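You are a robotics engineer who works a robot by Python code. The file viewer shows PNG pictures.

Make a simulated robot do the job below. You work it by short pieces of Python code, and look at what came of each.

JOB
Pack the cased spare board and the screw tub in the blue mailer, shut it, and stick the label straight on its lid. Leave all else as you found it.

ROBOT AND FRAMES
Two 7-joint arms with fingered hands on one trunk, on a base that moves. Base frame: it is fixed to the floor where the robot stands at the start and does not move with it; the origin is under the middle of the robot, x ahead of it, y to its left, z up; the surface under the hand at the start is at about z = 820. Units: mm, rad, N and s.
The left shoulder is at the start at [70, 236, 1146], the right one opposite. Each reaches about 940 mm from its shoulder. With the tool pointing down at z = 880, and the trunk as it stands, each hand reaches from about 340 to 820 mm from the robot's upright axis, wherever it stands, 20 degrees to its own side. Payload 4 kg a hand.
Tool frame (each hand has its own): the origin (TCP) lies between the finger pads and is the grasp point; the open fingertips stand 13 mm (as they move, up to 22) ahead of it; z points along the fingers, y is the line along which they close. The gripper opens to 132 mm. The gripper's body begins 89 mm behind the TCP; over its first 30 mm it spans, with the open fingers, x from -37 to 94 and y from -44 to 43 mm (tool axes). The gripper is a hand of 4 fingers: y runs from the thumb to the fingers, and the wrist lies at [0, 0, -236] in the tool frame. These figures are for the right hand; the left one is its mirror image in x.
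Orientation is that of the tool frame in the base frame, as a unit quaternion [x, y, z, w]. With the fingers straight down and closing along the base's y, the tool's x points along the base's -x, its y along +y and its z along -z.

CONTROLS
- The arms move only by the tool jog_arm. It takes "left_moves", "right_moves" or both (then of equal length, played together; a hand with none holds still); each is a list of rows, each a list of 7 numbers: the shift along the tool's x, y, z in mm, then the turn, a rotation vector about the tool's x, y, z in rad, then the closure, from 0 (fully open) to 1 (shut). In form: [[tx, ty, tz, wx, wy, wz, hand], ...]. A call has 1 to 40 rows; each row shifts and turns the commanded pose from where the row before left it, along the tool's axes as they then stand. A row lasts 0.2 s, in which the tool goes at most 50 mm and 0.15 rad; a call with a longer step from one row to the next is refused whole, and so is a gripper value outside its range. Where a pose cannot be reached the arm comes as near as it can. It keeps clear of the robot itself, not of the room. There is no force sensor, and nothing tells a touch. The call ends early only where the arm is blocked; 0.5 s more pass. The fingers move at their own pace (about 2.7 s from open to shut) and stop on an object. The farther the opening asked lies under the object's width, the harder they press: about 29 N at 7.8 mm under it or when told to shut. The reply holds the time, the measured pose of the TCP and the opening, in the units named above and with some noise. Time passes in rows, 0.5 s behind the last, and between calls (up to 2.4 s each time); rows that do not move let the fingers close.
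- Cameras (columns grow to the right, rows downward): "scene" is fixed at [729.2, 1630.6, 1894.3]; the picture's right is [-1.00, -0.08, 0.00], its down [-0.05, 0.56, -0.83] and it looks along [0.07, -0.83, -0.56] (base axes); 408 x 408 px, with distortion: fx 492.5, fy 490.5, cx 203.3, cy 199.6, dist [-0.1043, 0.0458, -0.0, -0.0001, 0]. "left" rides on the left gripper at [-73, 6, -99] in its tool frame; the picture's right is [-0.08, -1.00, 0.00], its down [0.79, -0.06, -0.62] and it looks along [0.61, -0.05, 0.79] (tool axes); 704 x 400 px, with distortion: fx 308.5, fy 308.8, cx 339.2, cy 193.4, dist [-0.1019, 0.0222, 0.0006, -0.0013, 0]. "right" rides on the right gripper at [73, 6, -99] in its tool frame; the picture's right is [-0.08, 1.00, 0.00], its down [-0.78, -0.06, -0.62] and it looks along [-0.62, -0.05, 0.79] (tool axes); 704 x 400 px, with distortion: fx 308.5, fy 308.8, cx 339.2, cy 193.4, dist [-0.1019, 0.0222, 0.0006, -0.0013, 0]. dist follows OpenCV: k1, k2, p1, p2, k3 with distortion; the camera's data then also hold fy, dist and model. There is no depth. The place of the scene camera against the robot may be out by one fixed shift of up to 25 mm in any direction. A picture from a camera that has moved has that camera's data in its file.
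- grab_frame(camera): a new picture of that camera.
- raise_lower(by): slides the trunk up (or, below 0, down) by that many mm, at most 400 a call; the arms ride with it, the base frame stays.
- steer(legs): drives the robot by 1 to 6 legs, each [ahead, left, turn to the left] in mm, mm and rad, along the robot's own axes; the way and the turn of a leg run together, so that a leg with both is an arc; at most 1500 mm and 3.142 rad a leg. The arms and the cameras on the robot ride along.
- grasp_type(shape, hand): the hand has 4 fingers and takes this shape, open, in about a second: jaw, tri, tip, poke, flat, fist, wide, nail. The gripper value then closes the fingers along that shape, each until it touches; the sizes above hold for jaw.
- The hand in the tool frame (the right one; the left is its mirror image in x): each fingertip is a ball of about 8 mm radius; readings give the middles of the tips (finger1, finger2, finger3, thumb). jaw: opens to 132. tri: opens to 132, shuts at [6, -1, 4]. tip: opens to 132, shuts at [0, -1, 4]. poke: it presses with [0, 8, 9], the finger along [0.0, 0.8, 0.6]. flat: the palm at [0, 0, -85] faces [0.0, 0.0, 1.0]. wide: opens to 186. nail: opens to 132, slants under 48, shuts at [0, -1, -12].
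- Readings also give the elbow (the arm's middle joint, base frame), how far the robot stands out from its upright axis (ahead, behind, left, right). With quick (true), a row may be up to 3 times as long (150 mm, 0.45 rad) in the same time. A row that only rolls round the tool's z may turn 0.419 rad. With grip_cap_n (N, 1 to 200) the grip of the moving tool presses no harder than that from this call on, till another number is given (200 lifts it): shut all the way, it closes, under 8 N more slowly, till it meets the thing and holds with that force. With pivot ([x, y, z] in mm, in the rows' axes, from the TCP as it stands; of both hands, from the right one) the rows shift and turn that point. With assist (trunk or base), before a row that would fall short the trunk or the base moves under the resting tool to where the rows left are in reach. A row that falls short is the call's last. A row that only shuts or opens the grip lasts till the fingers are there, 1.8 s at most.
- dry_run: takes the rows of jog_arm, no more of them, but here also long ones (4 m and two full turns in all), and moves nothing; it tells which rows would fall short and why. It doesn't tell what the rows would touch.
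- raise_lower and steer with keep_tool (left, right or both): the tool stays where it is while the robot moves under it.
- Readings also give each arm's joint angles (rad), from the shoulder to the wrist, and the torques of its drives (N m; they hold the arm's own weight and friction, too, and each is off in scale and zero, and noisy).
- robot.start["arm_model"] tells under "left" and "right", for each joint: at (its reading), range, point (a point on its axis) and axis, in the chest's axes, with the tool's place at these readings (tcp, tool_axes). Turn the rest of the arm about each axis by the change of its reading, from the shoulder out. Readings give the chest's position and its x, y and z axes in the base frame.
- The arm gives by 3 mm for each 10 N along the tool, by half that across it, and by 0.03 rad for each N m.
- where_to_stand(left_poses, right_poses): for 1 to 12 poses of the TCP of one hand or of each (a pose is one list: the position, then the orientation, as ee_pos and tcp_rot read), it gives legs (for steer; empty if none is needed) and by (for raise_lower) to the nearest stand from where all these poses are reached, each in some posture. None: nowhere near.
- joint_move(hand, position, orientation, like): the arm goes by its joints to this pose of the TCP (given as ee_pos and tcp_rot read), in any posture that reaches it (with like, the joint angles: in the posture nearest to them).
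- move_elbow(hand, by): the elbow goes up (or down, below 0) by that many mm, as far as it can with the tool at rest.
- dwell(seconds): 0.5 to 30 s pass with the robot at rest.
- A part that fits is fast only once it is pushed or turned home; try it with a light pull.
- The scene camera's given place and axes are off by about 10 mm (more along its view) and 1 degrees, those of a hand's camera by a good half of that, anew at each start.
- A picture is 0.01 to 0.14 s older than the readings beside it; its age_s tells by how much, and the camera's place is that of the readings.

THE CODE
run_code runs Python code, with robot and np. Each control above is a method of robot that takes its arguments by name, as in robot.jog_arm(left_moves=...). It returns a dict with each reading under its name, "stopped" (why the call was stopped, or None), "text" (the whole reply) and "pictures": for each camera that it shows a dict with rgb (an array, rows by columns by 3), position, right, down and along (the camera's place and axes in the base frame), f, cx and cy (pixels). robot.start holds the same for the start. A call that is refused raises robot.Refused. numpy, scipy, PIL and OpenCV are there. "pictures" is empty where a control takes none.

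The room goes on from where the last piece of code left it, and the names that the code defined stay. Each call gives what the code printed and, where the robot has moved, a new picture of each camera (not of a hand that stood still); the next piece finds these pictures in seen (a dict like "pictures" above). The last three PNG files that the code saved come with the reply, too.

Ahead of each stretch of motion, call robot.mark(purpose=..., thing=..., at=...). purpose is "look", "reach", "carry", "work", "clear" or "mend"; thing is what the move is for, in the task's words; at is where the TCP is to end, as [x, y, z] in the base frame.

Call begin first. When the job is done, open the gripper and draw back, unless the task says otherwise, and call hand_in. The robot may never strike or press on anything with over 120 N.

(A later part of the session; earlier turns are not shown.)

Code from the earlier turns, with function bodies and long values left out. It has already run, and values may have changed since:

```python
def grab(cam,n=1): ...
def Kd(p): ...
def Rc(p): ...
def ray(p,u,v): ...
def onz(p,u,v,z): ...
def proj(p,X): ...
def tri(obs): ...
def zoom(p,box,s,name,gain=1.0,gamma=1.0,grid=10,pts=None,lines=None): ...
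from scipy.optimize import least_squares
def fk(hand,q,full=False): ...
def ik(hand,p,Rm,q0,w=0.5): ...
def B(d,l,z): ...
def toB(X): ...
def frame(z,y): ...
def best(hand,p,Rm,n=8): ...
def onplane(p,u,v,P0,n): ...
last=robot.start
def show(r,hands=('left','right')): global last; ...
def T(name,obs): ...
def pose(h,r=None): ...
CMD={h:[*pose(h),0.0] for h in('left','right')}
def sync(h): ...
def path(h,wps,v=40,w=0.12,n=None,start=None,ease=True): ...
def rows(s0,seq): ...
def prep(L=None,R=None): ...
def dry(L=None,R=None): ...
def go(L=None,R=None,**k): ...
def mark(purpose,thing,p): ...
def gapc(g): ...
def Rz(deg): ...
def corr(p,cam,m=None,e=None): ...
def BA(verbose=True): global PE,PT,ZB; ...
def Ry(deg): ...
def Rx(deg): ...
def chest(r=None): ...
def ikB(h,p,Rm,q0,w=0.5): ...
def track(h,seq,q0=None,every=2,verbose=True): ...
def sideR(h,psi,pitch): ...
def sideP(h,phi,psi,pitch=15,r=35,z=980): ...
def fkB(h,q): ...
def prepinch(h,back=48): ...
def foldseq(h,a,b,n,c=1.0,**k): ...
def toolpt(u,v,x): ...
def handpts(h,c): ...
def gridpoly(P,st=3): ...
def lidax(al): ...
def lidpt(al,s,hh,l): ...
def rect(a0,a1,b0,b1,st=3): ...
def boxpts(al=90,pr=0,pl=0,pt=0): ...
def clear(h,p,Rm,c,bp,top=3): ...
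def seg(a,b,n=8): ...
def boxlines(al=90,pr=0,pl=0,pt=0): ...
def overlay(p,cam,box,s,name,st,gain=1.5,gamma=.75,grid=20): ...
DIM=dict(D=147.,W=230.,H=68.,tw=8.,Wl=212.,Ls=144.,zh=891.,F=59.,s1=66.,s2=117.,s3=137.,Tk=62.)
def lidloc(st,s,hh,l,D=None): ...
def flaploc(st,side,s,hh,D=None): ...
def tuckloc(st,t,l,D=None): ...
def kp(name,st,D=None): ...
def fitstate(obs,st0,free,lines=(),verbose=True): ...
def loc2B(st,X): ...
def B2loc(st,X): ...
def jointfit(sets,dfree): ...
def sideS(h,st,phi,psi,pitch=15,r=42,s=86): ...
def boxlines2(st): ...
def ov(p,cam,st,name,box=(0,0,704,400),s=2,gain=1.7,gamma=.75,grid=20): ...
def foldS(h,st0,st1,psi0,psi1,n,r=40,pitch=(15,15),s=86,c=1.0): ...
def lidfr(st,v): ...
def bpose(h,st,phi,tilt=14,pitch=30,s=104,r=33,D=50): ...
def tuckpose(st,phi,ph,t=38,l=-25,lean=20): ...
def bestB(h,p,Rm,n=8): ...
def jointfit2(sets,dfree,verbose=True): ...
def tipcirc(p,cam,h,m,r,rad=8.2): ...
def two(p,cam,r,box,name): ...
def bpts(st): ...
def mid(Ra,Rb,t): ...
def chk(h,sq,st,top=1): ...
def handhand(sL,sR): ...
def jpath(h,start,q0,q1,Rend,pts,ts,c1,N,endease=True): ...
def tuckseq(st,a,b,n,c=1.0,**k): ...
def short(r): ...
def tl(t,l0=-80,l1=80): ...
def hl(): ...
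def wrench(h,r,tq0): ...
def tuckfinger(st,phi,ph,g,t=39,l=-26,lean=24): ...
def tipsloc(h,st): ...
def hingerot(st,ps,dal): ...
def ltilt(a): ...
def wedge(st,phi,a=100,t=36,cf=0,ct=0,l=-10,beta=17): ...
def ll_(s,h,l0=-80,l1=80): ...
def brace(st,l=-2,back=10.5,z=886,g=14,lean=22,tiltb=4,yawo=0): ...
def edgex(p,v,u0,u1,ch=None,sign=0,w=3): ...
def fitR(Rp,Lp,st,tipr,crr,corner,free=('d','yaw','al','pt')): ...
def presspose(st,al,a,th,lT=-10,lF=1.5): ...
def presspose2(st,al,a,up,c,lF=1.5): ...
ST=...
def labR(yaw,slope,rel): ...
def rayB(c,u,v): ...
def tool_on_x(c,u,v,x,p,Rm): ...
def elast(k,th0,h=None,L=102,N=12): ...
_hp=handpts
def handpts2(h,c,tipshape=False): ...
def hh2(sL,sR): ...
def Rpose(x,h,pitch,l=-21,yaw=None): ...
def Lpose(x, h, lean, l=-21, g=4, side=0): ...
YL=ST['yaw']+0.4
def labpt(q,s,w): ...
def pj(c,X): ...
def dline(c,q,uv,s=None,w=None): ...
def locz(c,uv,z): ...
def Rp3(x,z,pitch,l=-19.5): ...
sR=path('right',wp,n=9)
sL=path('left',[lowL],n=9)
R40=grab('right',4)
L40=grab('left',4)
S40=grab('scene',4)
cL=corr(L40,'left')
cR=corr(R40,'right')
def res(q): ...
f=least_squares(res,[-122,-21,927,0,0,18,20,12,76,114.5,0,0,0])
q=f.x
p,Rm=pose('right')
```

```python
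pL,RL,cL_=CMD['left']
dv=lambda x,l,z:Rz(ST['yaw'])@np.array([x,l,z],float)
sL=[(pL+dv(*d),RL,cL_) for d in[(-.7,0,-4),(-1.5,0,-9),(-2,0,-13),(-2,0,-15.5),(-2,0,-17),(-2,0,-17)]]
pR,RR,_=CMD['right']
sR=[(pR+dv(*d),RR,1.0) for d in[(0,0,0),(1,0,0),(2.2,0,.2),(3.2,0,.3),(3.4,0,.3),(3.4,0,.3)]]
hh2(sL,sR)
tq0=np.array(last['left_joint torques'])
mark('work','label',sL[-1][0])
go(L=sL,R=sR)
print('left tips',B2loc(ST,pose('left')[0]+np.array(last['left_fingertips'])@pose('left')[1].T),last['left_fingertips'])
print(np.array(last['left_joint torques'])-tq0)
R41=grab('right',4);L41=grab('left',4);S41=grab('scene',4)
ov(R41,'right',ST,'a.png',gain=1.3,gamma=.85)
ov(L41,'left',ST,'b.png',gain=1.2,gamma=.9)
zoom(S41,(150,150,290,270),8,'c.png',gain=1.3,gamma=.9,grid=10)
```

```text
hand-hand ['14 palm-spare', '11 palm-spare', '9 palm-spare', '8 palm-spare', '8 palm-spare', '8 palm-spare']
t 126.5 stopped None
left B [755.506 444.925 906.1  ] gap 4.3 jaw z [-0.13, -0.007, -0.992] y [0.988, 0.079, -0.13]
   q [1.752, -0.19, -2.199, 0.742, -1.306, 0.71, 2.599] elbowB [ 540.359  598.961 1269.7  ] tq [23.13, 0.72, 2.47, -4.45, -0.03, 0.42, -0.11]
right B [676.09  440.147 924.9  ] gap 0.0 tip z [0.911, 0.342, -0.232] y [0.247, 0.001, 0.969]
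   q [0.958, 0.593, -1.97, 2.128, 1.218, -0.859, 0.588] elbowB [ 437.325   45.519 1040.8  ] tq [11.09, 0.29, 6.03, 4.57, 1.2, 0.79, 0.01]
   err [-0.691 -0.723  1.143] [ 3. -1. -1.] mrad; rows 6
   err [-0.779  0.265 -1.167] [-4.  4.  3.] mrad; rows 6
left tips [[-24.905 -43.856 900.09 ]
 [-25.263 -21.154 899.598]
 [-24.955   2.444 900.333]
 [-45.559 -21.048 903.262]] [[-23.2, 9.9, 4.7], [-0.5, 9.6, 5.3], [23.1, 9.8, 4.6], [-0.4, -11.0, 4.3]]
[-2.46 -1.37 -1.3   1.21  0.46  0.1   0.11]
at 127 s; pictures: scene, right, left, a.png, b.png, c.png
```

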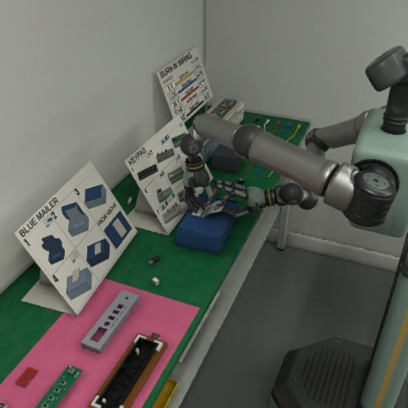

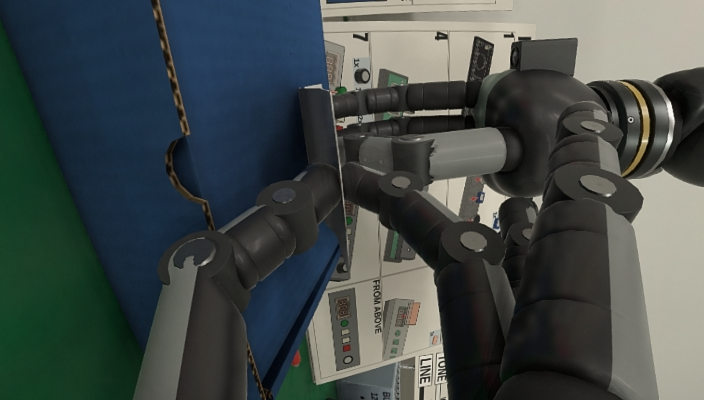

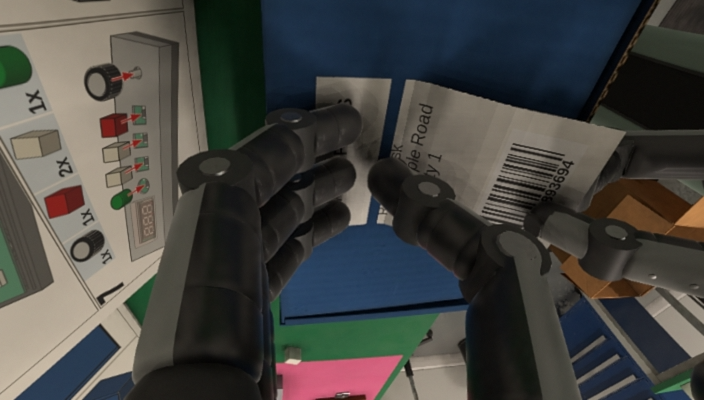

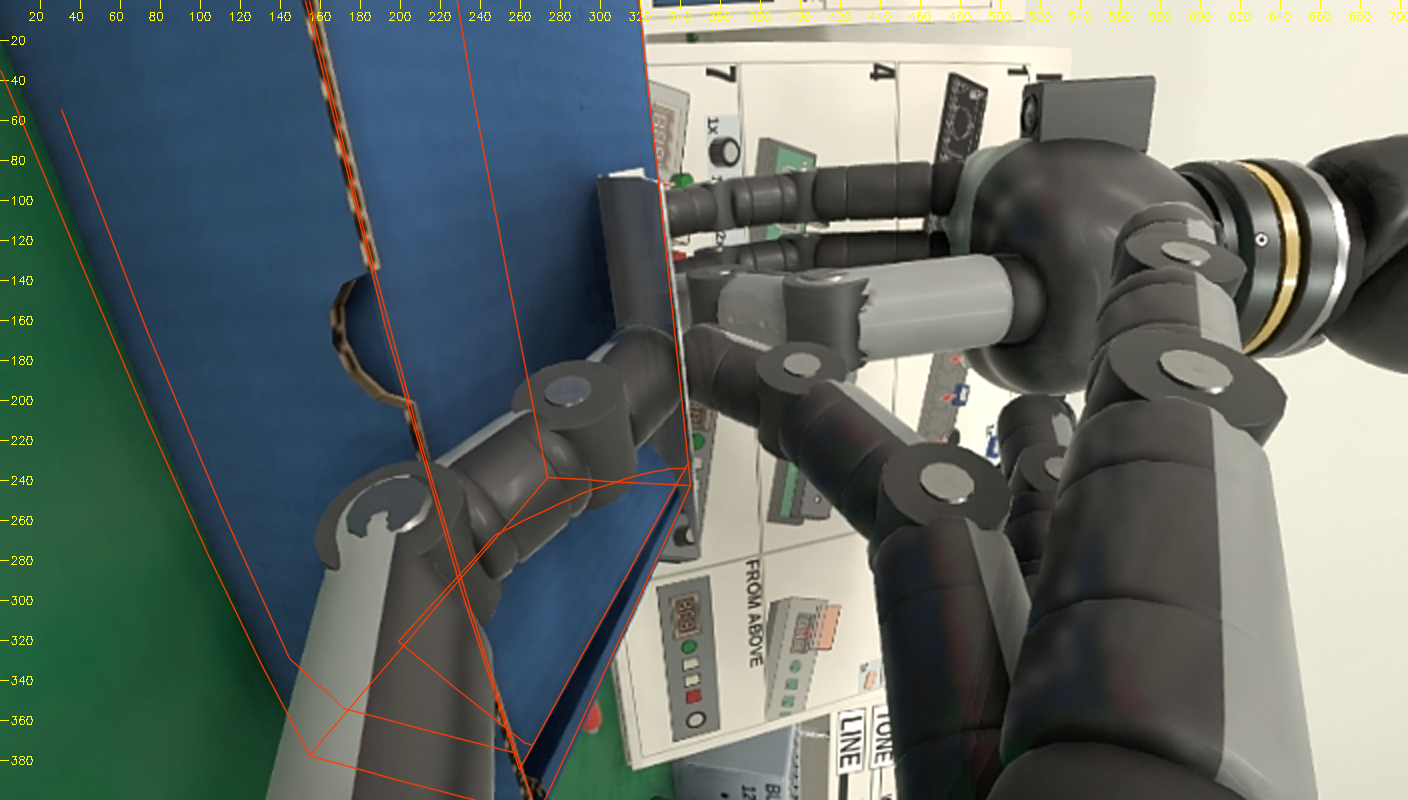

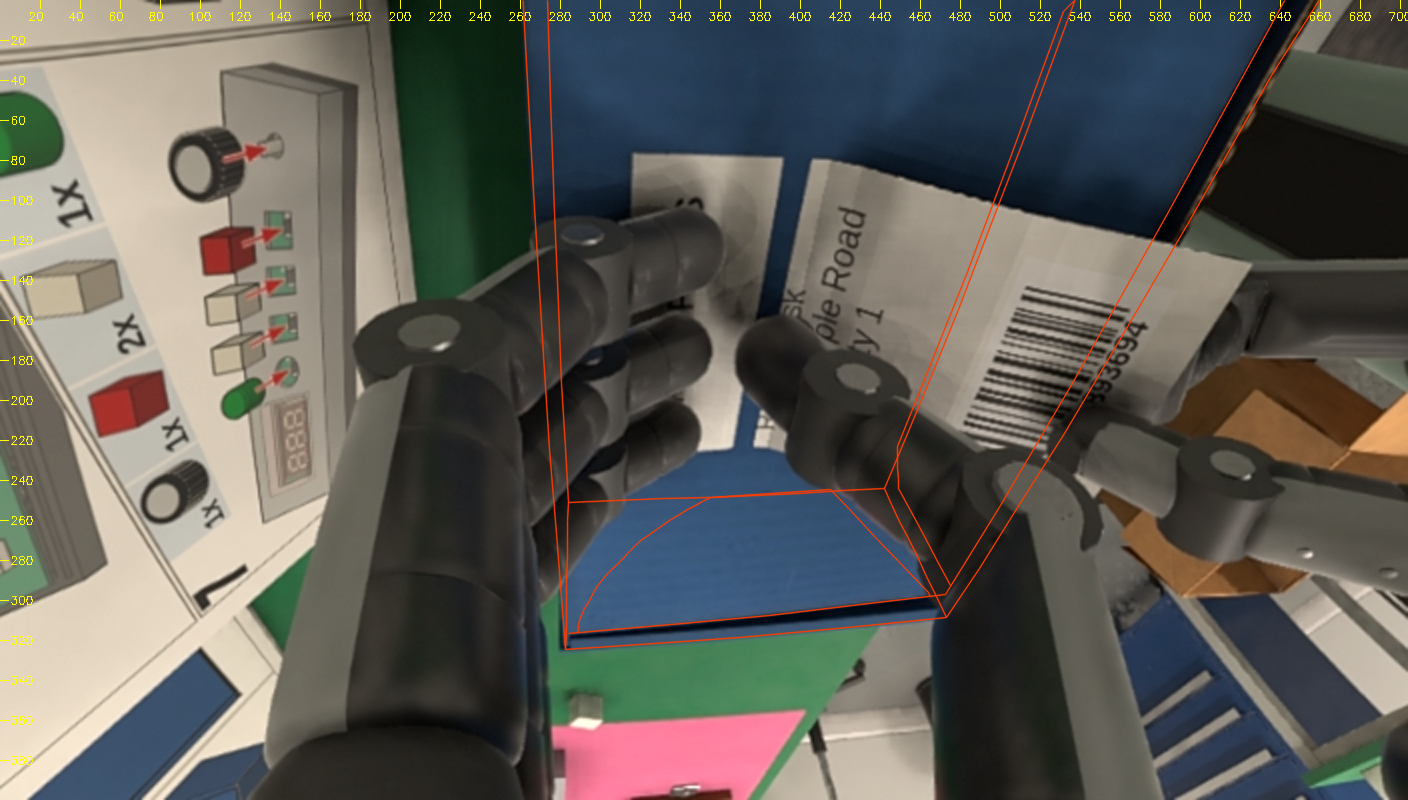

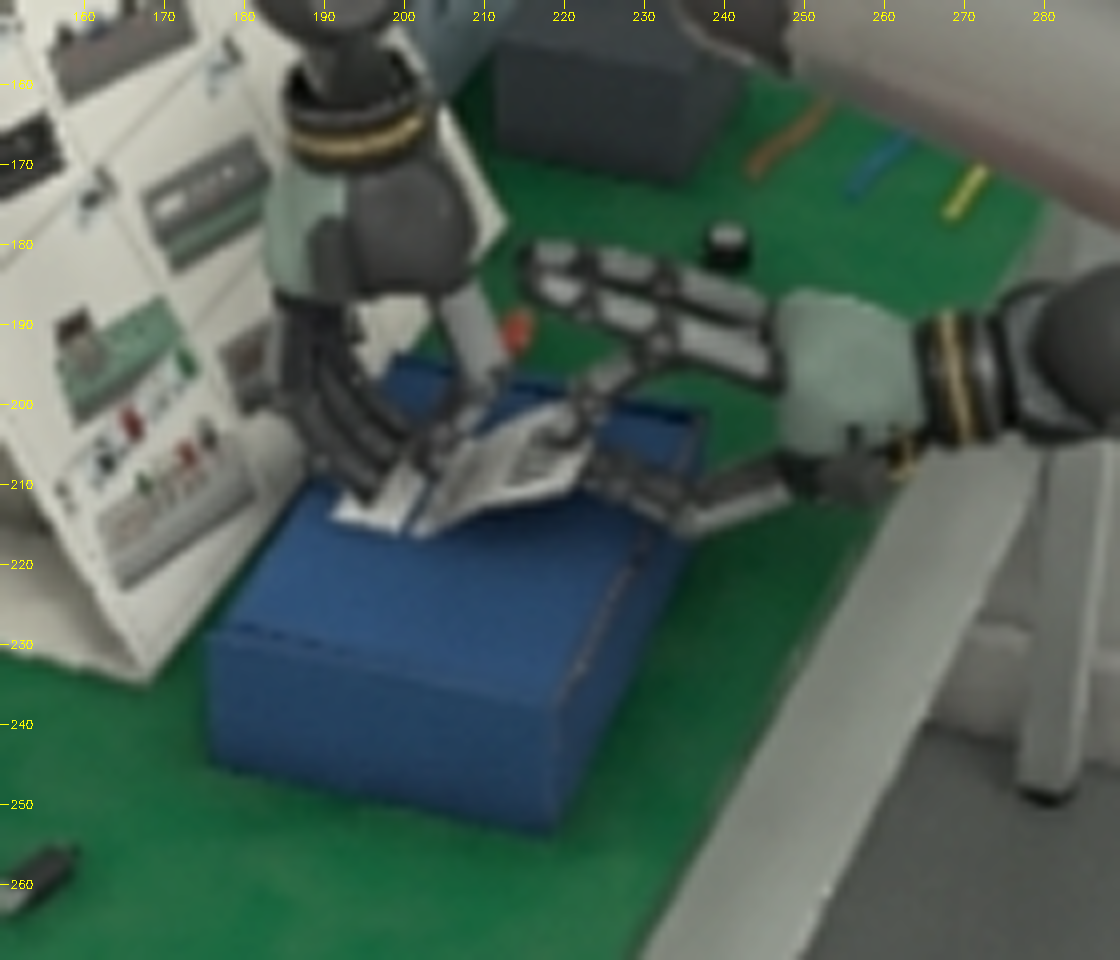

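```python
pR,RR,_=CMD['right']
sR=[(pR+dv(*d),RR,c) for d,c in[((0,0,1),.94),((-2,0,2),.93),((-8,0,2),.93),((-18,0,2),.93),((-34,-1,4),.92),((-54,-4,8),.9),((-72,-8,13),.88),((-80,-10,15),.87)]]
print(short(robot.dry_run(**prep(None,sR))));track('right',sR,every=4)
mark('clear','label',sR[-1][0])
go(R=sR)
R42=grab('right',4);L42=grab('left',4);S42=grab('scene',4)
ov(R42,'right',ST,'a.png',gain=1.3,gamma=.85)
ov(L42,'left',ST,'b.png',gain=1.2,gamma=.9)
zoom(S42,(150,150,290,270),8,'c.png',gain=1.3,gamma=.9,grid=10)
```

```text
['every row is in reach']
right 0 [677. 440. 927.] e 0.0 [0.96, 0.59, -1.97, 2.12, 1.21, -0.87, 0.6] elb [ 440.   48. 1040.] wr [461. 359. 981.]
right 4 [643. 436. 930.] e 0.0 [0.89, 0.58, -1.98, 2.2, 1.37, -0.82, 0.4] elb [ 426.   51. 1021.] wr [427. 356. 984.]
right 7 [598. 424. 941.] e 0.0 [0.66, 0.62, -1.86, 2.35, 1.45, -0.71, 0.13] elb [375.  42. 982.] wr [382. 343. 995.]
t 129.3 stopped None
right B [598.419 424.677 939.7  ] gap 17.2 tip z [0.911, 0.344, -0.228] y [0.244, -0.002, 0.97]
   q [0.56, 0.632, -1.747, 2.351, 1.356, -0.684, 0.115] elbowB [350.154  37.755 969.1  ] tq [6.85, 1.48, 4.1, 5.61, 0.06, 0.79, 0.09]
   err [ 0.497  1.148 -1.367] [-0.  1.  4.] mrad; rows 8
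at 129 s; pictures: scene, right, a.png, b.png, c.png
```

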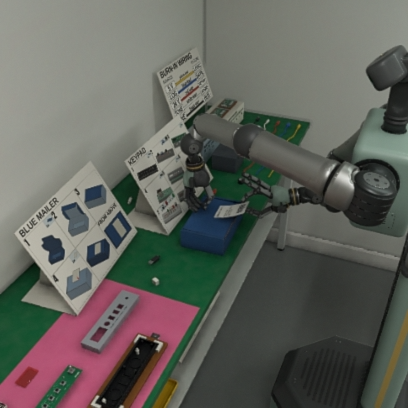

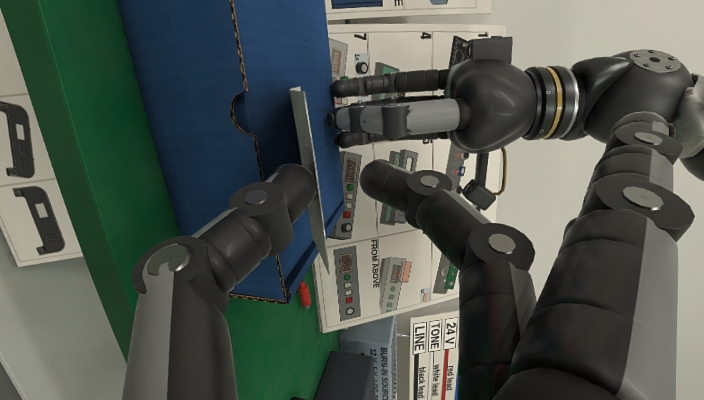

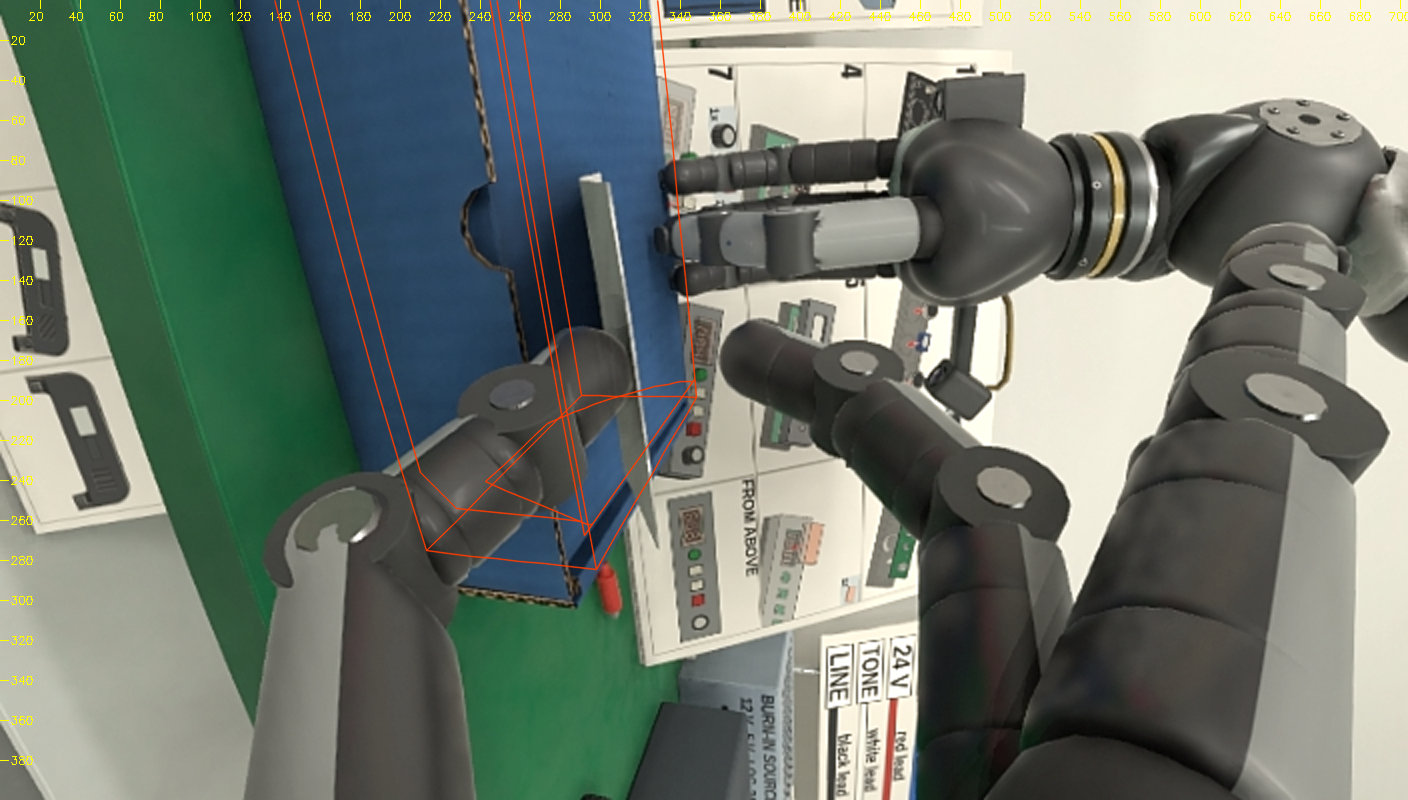

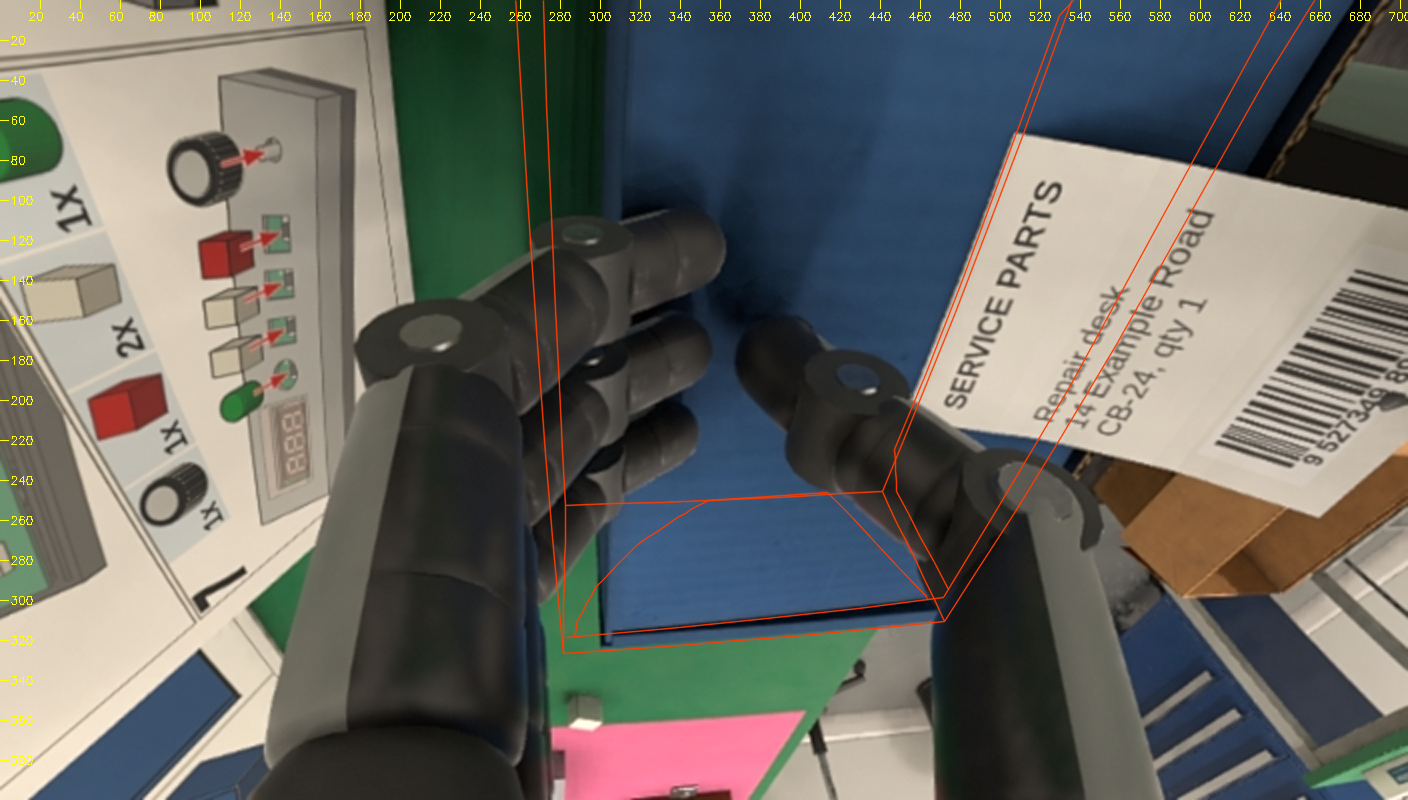

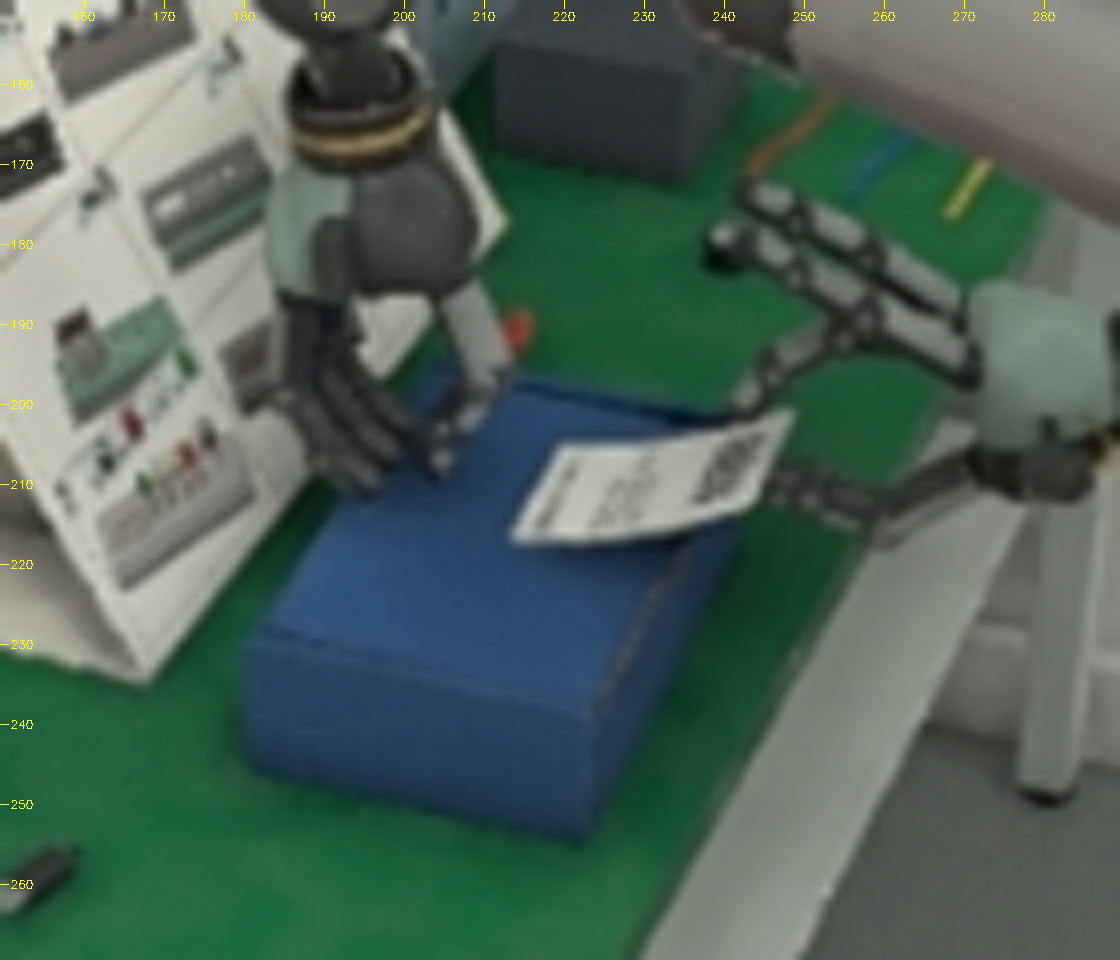

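```python
zoom(R42,(215,70,365,315),5,'a.png',gain=1.6,gamma=.7,grid=10)
zoom(L42,(440,0,704,280),4,'b.png',gain=1.5,gamma=.7,grid=10)
zoom(L42,(280,0,480,340),4,'c.png',gain=1.8,gamma=.6,grid=10)
print(last['right_fingertips'],last['left_fingertips'],pose('left'),last['left_joint torques'],last['right_joint torques'])
```

```text
[[22.9, 103.6, -12.3], [-0.3, 15.3, 5.3], [-23.2, 102.5, -12.1], [-0.4, -19.1, 3.3]] [[-23.2, 9.9, 4.7], [-0.5, 9.6, 5.3], [23.1, 9.8, 4.6], [-0.4, -11.0, 4.3]] (array([755.188, 443.977, 905.   ]), array([[-0.079,  0.988, -0.13 ],
       [ 0.997,  0.079, -0.007],
       [ 0.003, -0.13 , -0.992]])) [23.72, 2.76, 2.36, -4.97, -0.13, -0.21, -0.18] [6.85, 1.48, 4.1, 5.61, 0.06, 0.79, 0.09]
at 129 s; pictures: a.png, b.png, c.png
```

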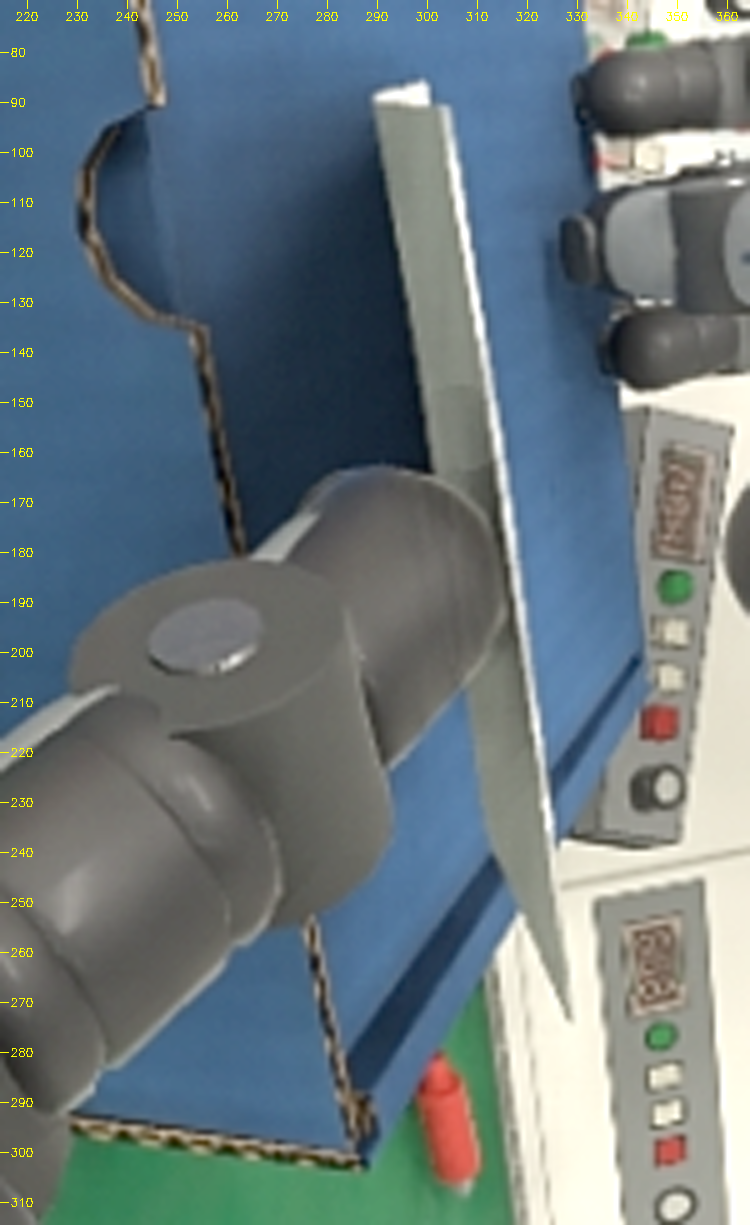

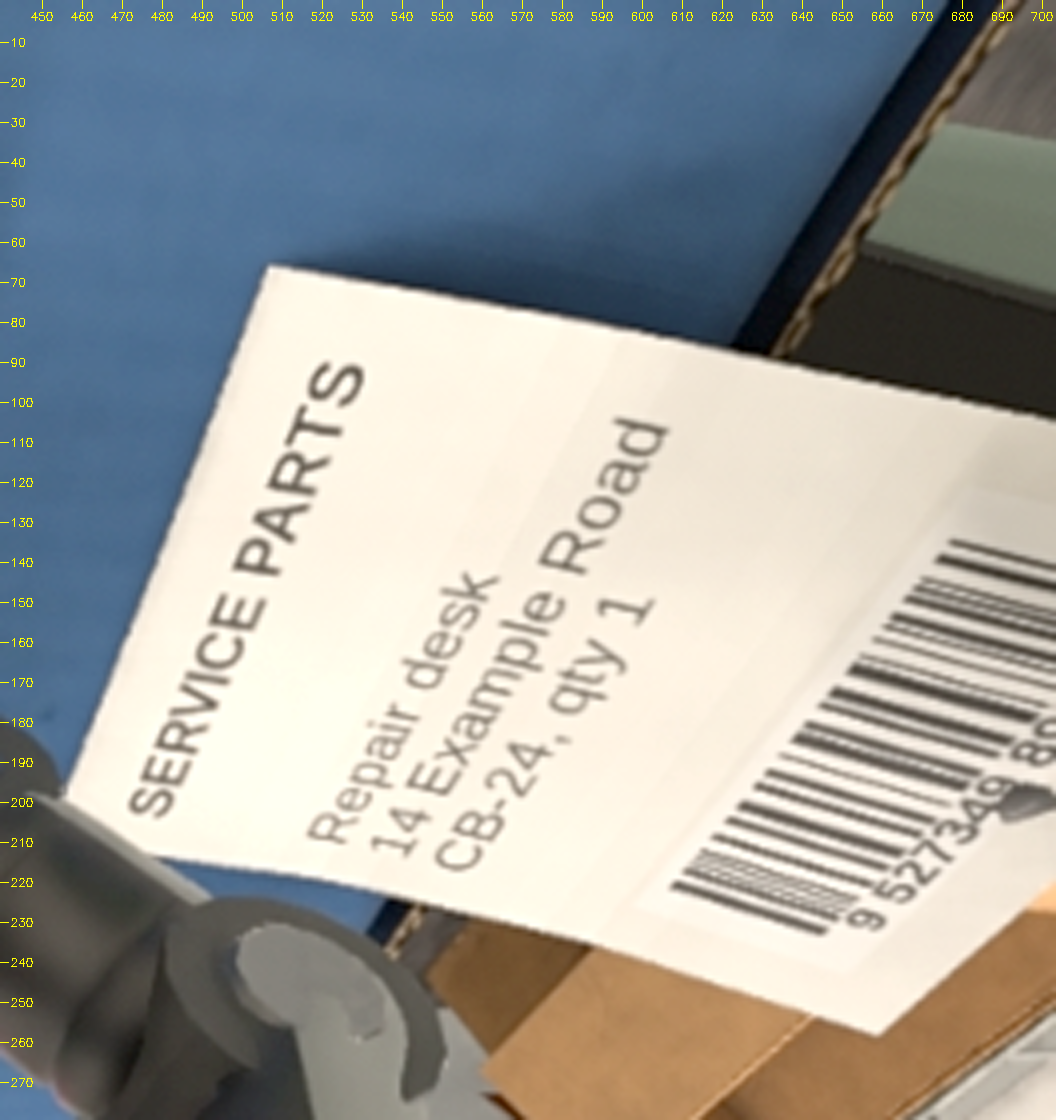

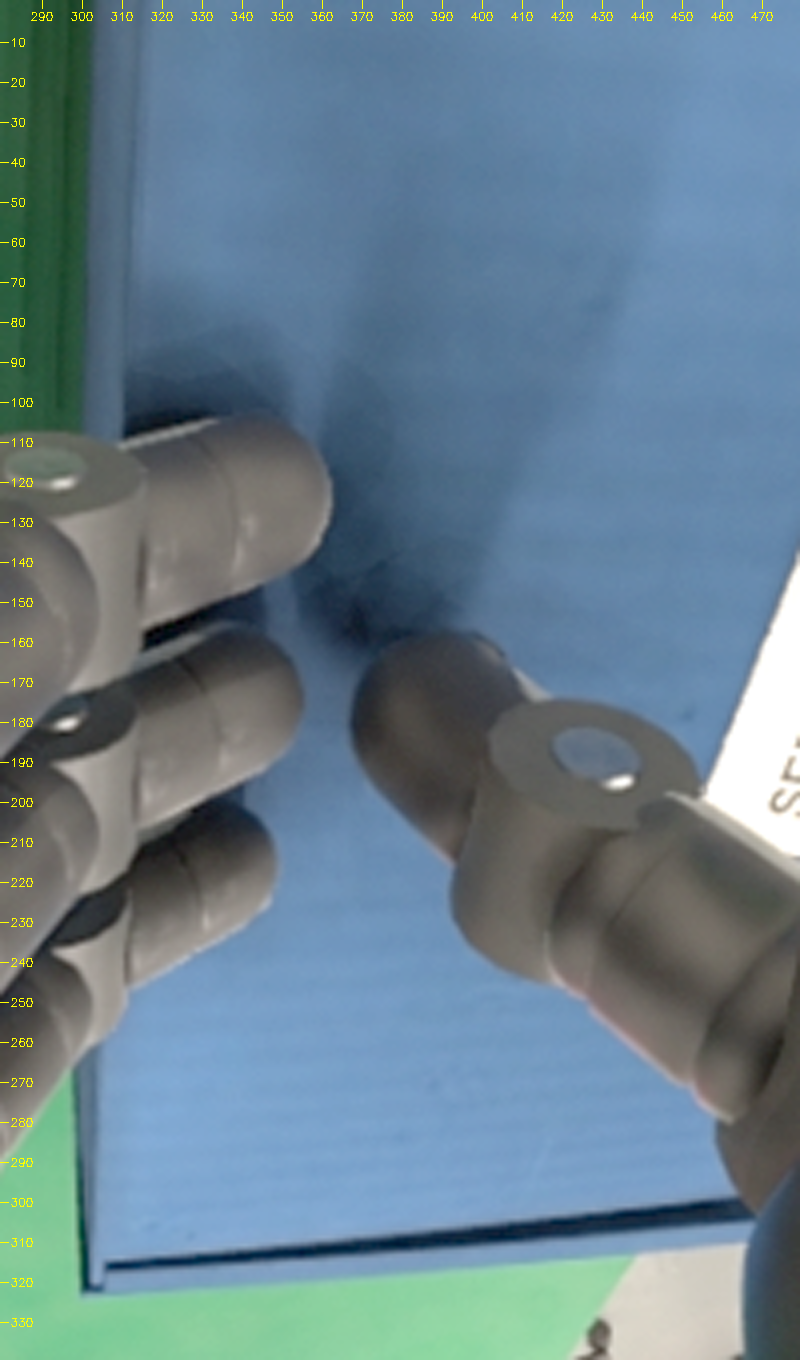

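```python
ST_old=dict(ST)
zt=822+DIM['H'];Dd=DIM['D'];Wd=DIM['W']
frontL=lambda st:loc2B(st,[[-Dd,-100,zt],[-Dd,100,zt]])
backL=lambda st:loc2B(st,[[1.5,-100,zt],[1.5,100,zt]])
leftL=lambda st:loc2B(st,[[0,Wd/2,zt],[-100,Wd/2,zt]])
ST42=fitstate([(L42,'left',{'Bt_L':(300,322.5)}),(R42,'right',{'Ft_R':(288,303)})],ST,['d','l','yaw'],
  lines=[(L42,'left',frontL,[(696,0),(637,89),(540,237)]),(L42,'left',backL,[(303,5),(300,105)]),(L42,'left',leftL,[(435,312.5)]),(R42,'right',frontL,[(244.5,90),(254.5,140),(276,255)])])
ST=ST42
cL=corr(L42,'left');cR=corr(R42,'right')
def res(q):
    cl_=dict(cL);cl_['position']=np.array(cL['position'])+q[10:13]
    r=[]
    for c,s,w,uv in[(cl_,1,-1,(506.5,65.5)),(cl_,0,1,(659,258.3)),(cR,1,1,(300,85.7)),(cR,0,1,(304,90.5)),(cR,0,-1,(329,274)),(cR,2/3,1,(289,88.5))]:
        r+=list(pj(c,labpt(q,np.array(float(s)),np.array(float(w))))[0]-uv)
    for uv in[(703,220)]: r.append(dline(cl_,q,np.array(uv),s=0))
    for uv in[(560,75),(625,87),(703,103.5)]: r.append(dline(cl_,q,np.array(uv),w=-1))
    for uv in[(480,213.7),(545,224),(600,240)]: r.append(dline(cl_,q,np.array(uv),w=1))
    r.append(dline(cl_,q,np.array((456,197)),s=1))
    r+=[(q[8]-76)/1.0,(q[9]-114)/1.5]+list(q[10:13]/2.0)
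    return np.array(r)
f=least_squares(res,[-185,-30,935,0,0,25,25,12,76,114.5,0,0,0]);q=f.x;print(q.round(2));print(f.fun.round(1))
for s in(0,1/3,2/3,1): print(s,labpt(q,np.array([s,s]),np.array([-1.,1])).round(1))
p,Rm=pose('right');print('right tips',B2loc(ST,p+np.array(last['right_fingertips'])@Rm.T))
print('left tips',B2loc(ST,pose('left')[0]+np.array(last['left_fingertips'])@pose('left')[1].T))
ov(L42,'left',ST,'a.png',gain=1.2,gamma=.9);ov(R42,'right',ST,'b.png',gain=1.2,gamma=.9)
```

```text
{'d': 773.3, 'l': 463.6, 'yaw': 4.2, 'al': -1.5, 'pr': 90.0, 'pl': 90.0, 'pt': 90, 'pitch': 0.0, 'roll': 0.0, 'z': 0.0}
[ 0.8  0.   1.1 -0.4 -3.1 -3.2 -2.1  3.   3.8  0.4 -3.3 -2.5 -3.1]
[-181.04  -26.5   933.54    0.2    -0.44   31.42   23.7    11.77   75.83
  113.65    0.27   -0.27    0.29]
[ 0.2  0.  -0.   0.9  0.3 -0.6 -0.3  0.7  0.1  0.   0.  -0.7  0.1  0.6
 -0.2 -0.4  0.6 -0.4  0.5  0.2 -0.2 -0.2  0.1 -0.1  0.1]
0 [[-180.9  -64.4  933.8]
 [-181.2   11.4  933.2]]
0.3333333333333333 [[-148.6  -64.5  914.1]
 [-148.8   11.4  913.5]]
0.6666666666666666 [[-113.9  -64.5  898.9]
 [-114.1   11.4  898.3]]
1 [[-76.8 -64.4 891.1]
 [-77.1  11.4 890.5]]
right tips [[-169.669   -9.654 1044.951]
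 [-168.551  -25.299  953.306]
 [-157.585  -53.866 1039.877]
 [-178.741  -25.257  920.389]]
left tips [[-10.178 -41.416 898.99 ]
 [-10.701 -18.717 898.498]
 [-10.566   4.882 899.233]
 [-30.998 -18.76  902.162]]
at 129 s; pictures: a.png, b.png
```

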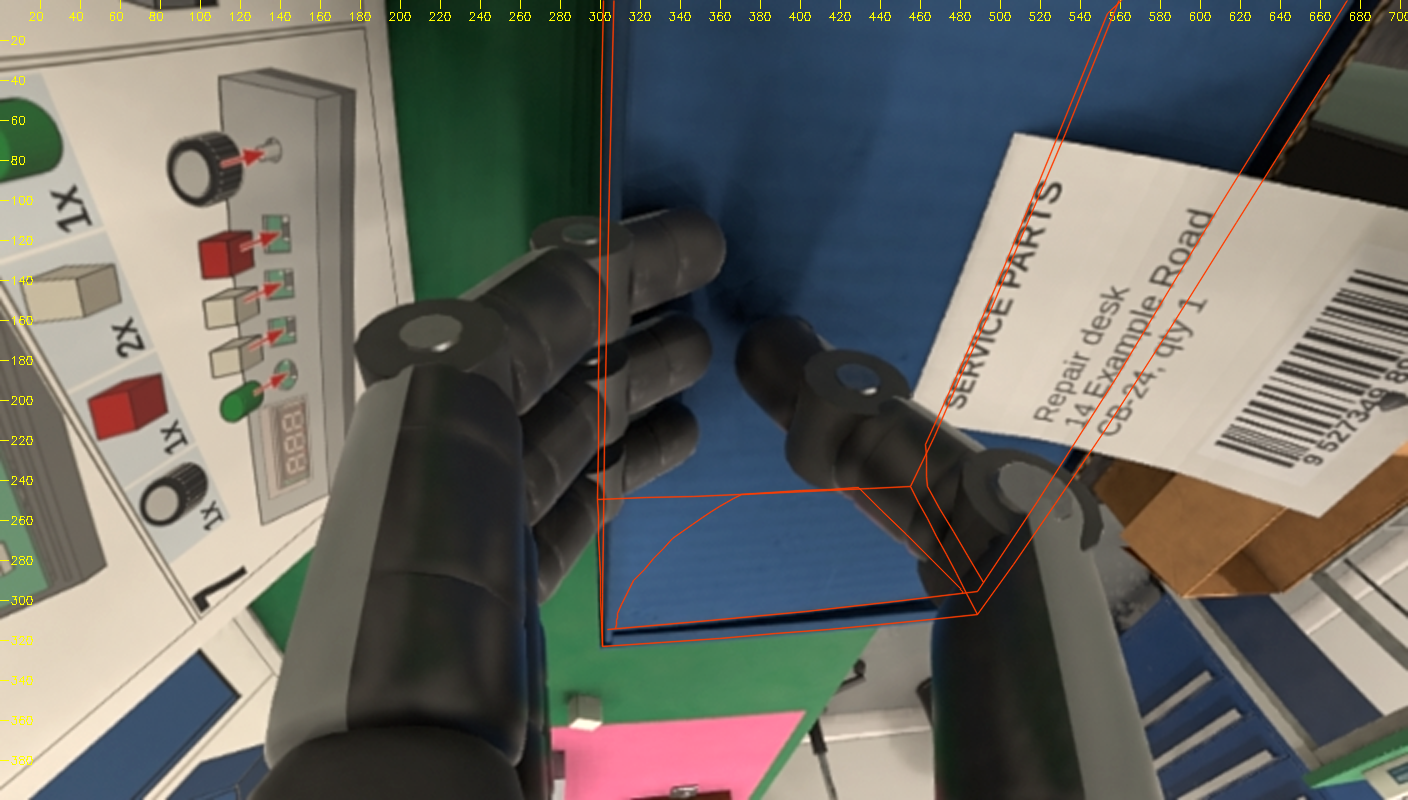

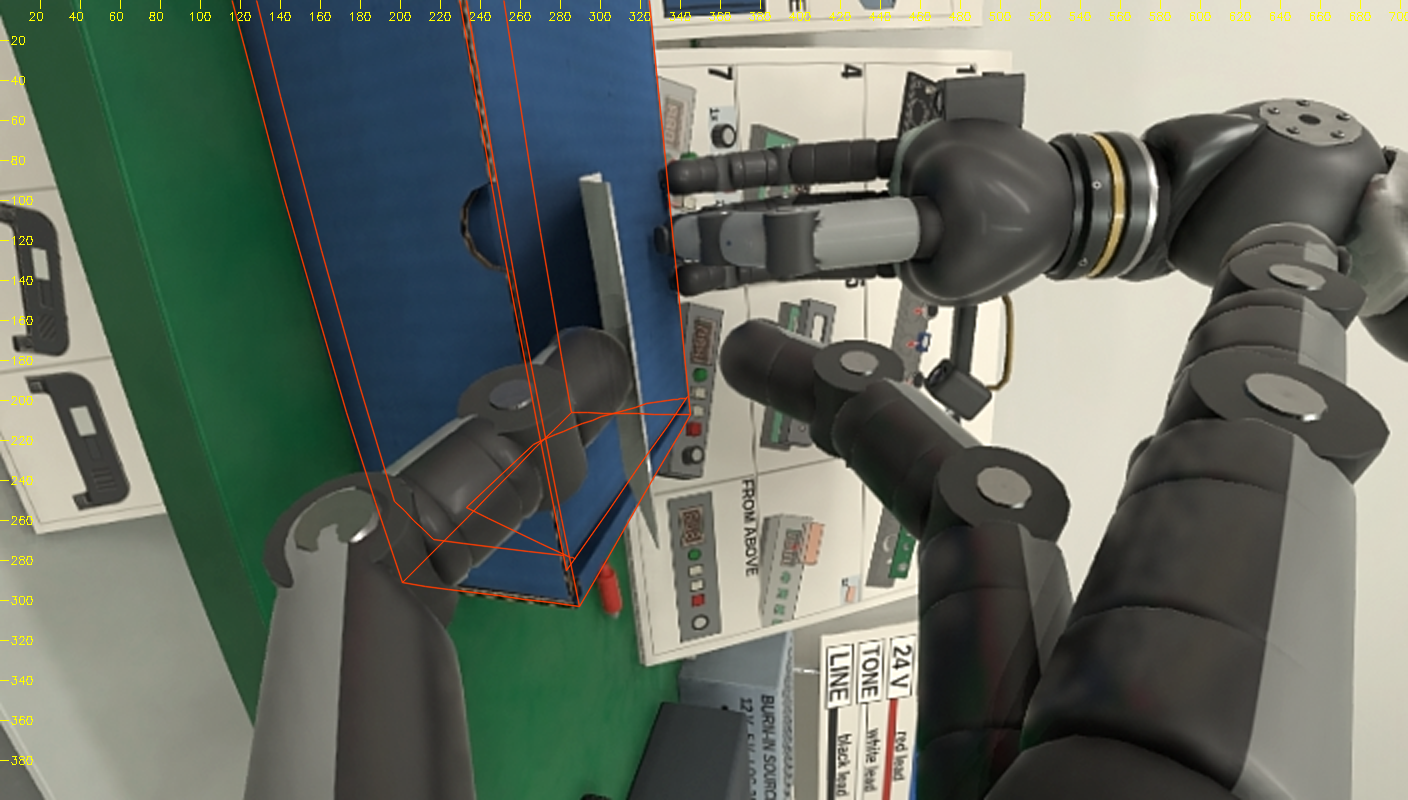

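```python
cR=corr(R42,'right');p,Rm=pose('right')
for nm,uv,x in [('thDIP',(255.5,197),11),('thPIP',(168,257),13),('s1DIP',(648,137),32),('s1PIP',(642,197),34)]:
    print(nm,tool_on_x(cR,*uv,x,p,Rm))
TH=np.array(last['right_fingertips'][3])
def handpts2(h,c,tipshape=False):
    A,nm=_hp(h,c)
    if tipshape:
        keep=[i for i,n in enumerate(nm) if n not in('td','tm','tp','ttip')];A=A[keep];nm=[nm[i] for i in keep]
        ex=[];en=[]
        for x in(23,-23):
            ch=np.array([(x,32,-92),(x,64,-55),(x,87,-31),(x,104,-11)])
            for i in range(3):
                for t in np.linspace(0,1,5): ex.append((*(ch[i]*(1-t)+ch[i+1]*t),10.5));en.append('spare')
        ch=np.array([(0,-32,-92),(0,-44,-44),(0,-25,-17),TH])
        for i,(ra,rb) in enumerate([(12,12),(11,10.5),(9.8,9)]):
            for t in np.linspace(0,1,9): ex.append((*(ch[i]*(1-t)+ch[i+1]*t),ra*(1-t)+rb*t));en.append(['tp','tm','td'][i])
        A=np.r_[A,ex];nm=nm+en
    return A,nm
def thumbclear(sq):
    o=[]
    for s in sq:
        A,nm=handpts2('right',s[2],True);X=B2loc(ST,s[0]+A[:,:3]@s[1].T)
        dx=np.maximum(-DIM['D']-X[:,0],0);dz=np.maximum(X[:,2]-891,0);d=np.hypot(dx,dz)-A[:,3];i=d.argmin();o.append('%.1f %s'%(d[i],nm[i]))
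    print('right-box',o)
def Tpose(x,z,pitch,l=-21,yaw=None,c=None):
    Rm=Rz((YL-0.3) if yaw is None else yaw)@Rx(1.4)@Ry(pitch)@Rz(15)@frame([1,0,0],[0,0,1])
    return (loc2B(ST,[x,l,z])-Rm@TH,Rm,CMD['right'][2] if c is None else c)
print('now T',B2loc(ST,CMD['right'][0]+CMD['right'][1]@TH), Tpose(-178.7,920.4,14,-25.3)[0],CMD['right'][0])
yw=YL-0.3-0.2
hovR=Tpose(-104,958,11,-20,yw)
sR=path('right',[Tpose(-176,938,13,-25,yw),Tpose(-160,956,11,-24,yw),hovR],v=22)
hovL=Lpose(-18,50,3.5,l=-20)
sL=path('left',[(CMD['left'][0]+[0,0,14],None,None),hovL],n=6)
hh2(sL,sR);thumbclear(sR);chk('left',sL,ST)
for s in sR: print(B2loc(ST,s[0]+s[1]@TH).round(1))
print(short(robot.dry_run(**prep(sL,sR))));track('left',sL,every=3)
thumbclear([Tpose(-122,z,pt) for z,pt in[(910,14),(908,14),(908,18),(906,22)]])
hh2([Lpose(-35,6,2)],[Tpose(-122,z,pt) for z,pt in[(910,14),(908,14),(908,18),(906,22)]])
```

```text
thDIP [ 11.    -25.702 -16.603]
thPIP [ 13.    -43.944 -43.342]
s1DIP [ 32.     86.707 -29.154]
s1PIP [ 34.     61.997 -55.084]
now T [-179.306  -26.352  921.756] [598.451 424.622 939.712] [597.922 423.529 941.067]
hand-hand ['90 tp-tip2', '85 tp-tip2', '69 tp-tip2', '48 tp-tip2', '28 tp-tip1', '17 tp-tip1']
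right-box ['41.7 td', '52.7 td', '56.9 td', '50.8 tp', '41.9 tp', '39.5 tp']
left 0:2 lid-tip2 1:10 lid-tip2 2:19 lid-tip2 3:28 lid-tip1 4:36 lid-tip0 5:40 lid-tip2
[-178.1  -25.6  930.6]
[-170.6  -24.5  947.8]
[-153.7  -23.6  956.6]
[-134.1  -22.2  957.6]
[-114.3  -20.8  958. ]
[-104.  -20.  958.]
['every row is in reach']
left 0 [756. 446. 909.] e 0.0 [1.74, -0.22, -2.25, 0.69, -1.3, 0.76, 2.58] elb [ 535.  587. 1265.] wr [ 787.  448. 1143.]
left 3 [757. 444. 935.] e 0.0 [1.8, -0.16, -2.17, 0.8, -1.31, 0.68, 2.62] elb [ 536.  603. 1288.] wr [ 778.  446. 1170.]
left 5 [757. 442. 946.] e 0.0 [1.83, -0.14, -2.13, 0.86, -1.31, 0.63, 2.65] elb [ 536.  611. 1299.] wr [ 772.  443. 1182.]
right-box ['4.5 tm', '2.7 tm', '4.7 tm', '4.6 tm']
hand-hand ['15 tp-tip1', '15 tp-tip1', '7 palm-spare', '-1 palm-spare']
at 129 s; pictures: scene
```

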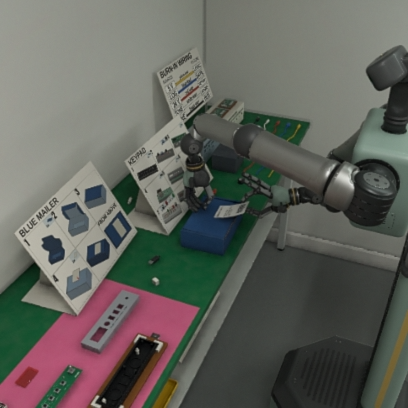

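```python
sR=path('right',[Tpose(-175,940,13,-25,yw),Tpose(-158,958,11,-24,yw),hovR],v=17)
hh2(sL,sR)
mark('mend','label',hovR[0])
go(L=sL,R=sR)
R43=grab('right',4);L43=grab('left',4);S43=grab('scene',4)
ov(R43,'right',ST,'a.png',gain=1.3,gamma=.85)
ov(L43,'left',ST,'b.png',gain=1.2,gamma=.9)
zoom(S43,(150,150,290,270),8,'c.png',gain=1.3,gamma=.9,grid=10)
```

```text
hand-hand ['91 tp-tip2', '88 tp-tip2', '79 tp-tip2', '66 tp-tip2', '52 tp-tip2', '37 tp-tip2', '24 tp-tip1', '17 tp-tip1']
t 131.5 stopped None
left B [756.573 441.381 947.2  ] gap 4.2 jaw z [-0.06, -0.003, -0.998] y [0.996, 0.069, -0.06]
   q [1.838, -0.117, -2.086, 0.899, -1.332, 0.595, 2.663] elbowB [ 537.628  620.914 1302.4  ] tq [24.75, 3.16, 4.3, -5.64, -0.26, 0.27, -0.09]
right B [670.955 434.973 974.2  ] gap 17.0 tip z [0.923, 0.341, -0.18] y [0.195, -0.008, 0.981]
   q [0.606, 0.63, -1.503, 2.253, 1.042, -0.796, 0.318] elbowB [370.653  40.743 976.7  ] tq [8.66, 1.27, 5.3, 5.61, 0.64, 0.76, -0.01]
   err [-0.575 -1.028  1.209] [ 1. -1. -3.] mrad; rows 6
   err [-0.601 -0.268 -3.16 ] [0. 3. 5.] mrad; rows 8
at 132 s; pictures: scene, right, left, a.png, b.png, c.png
```

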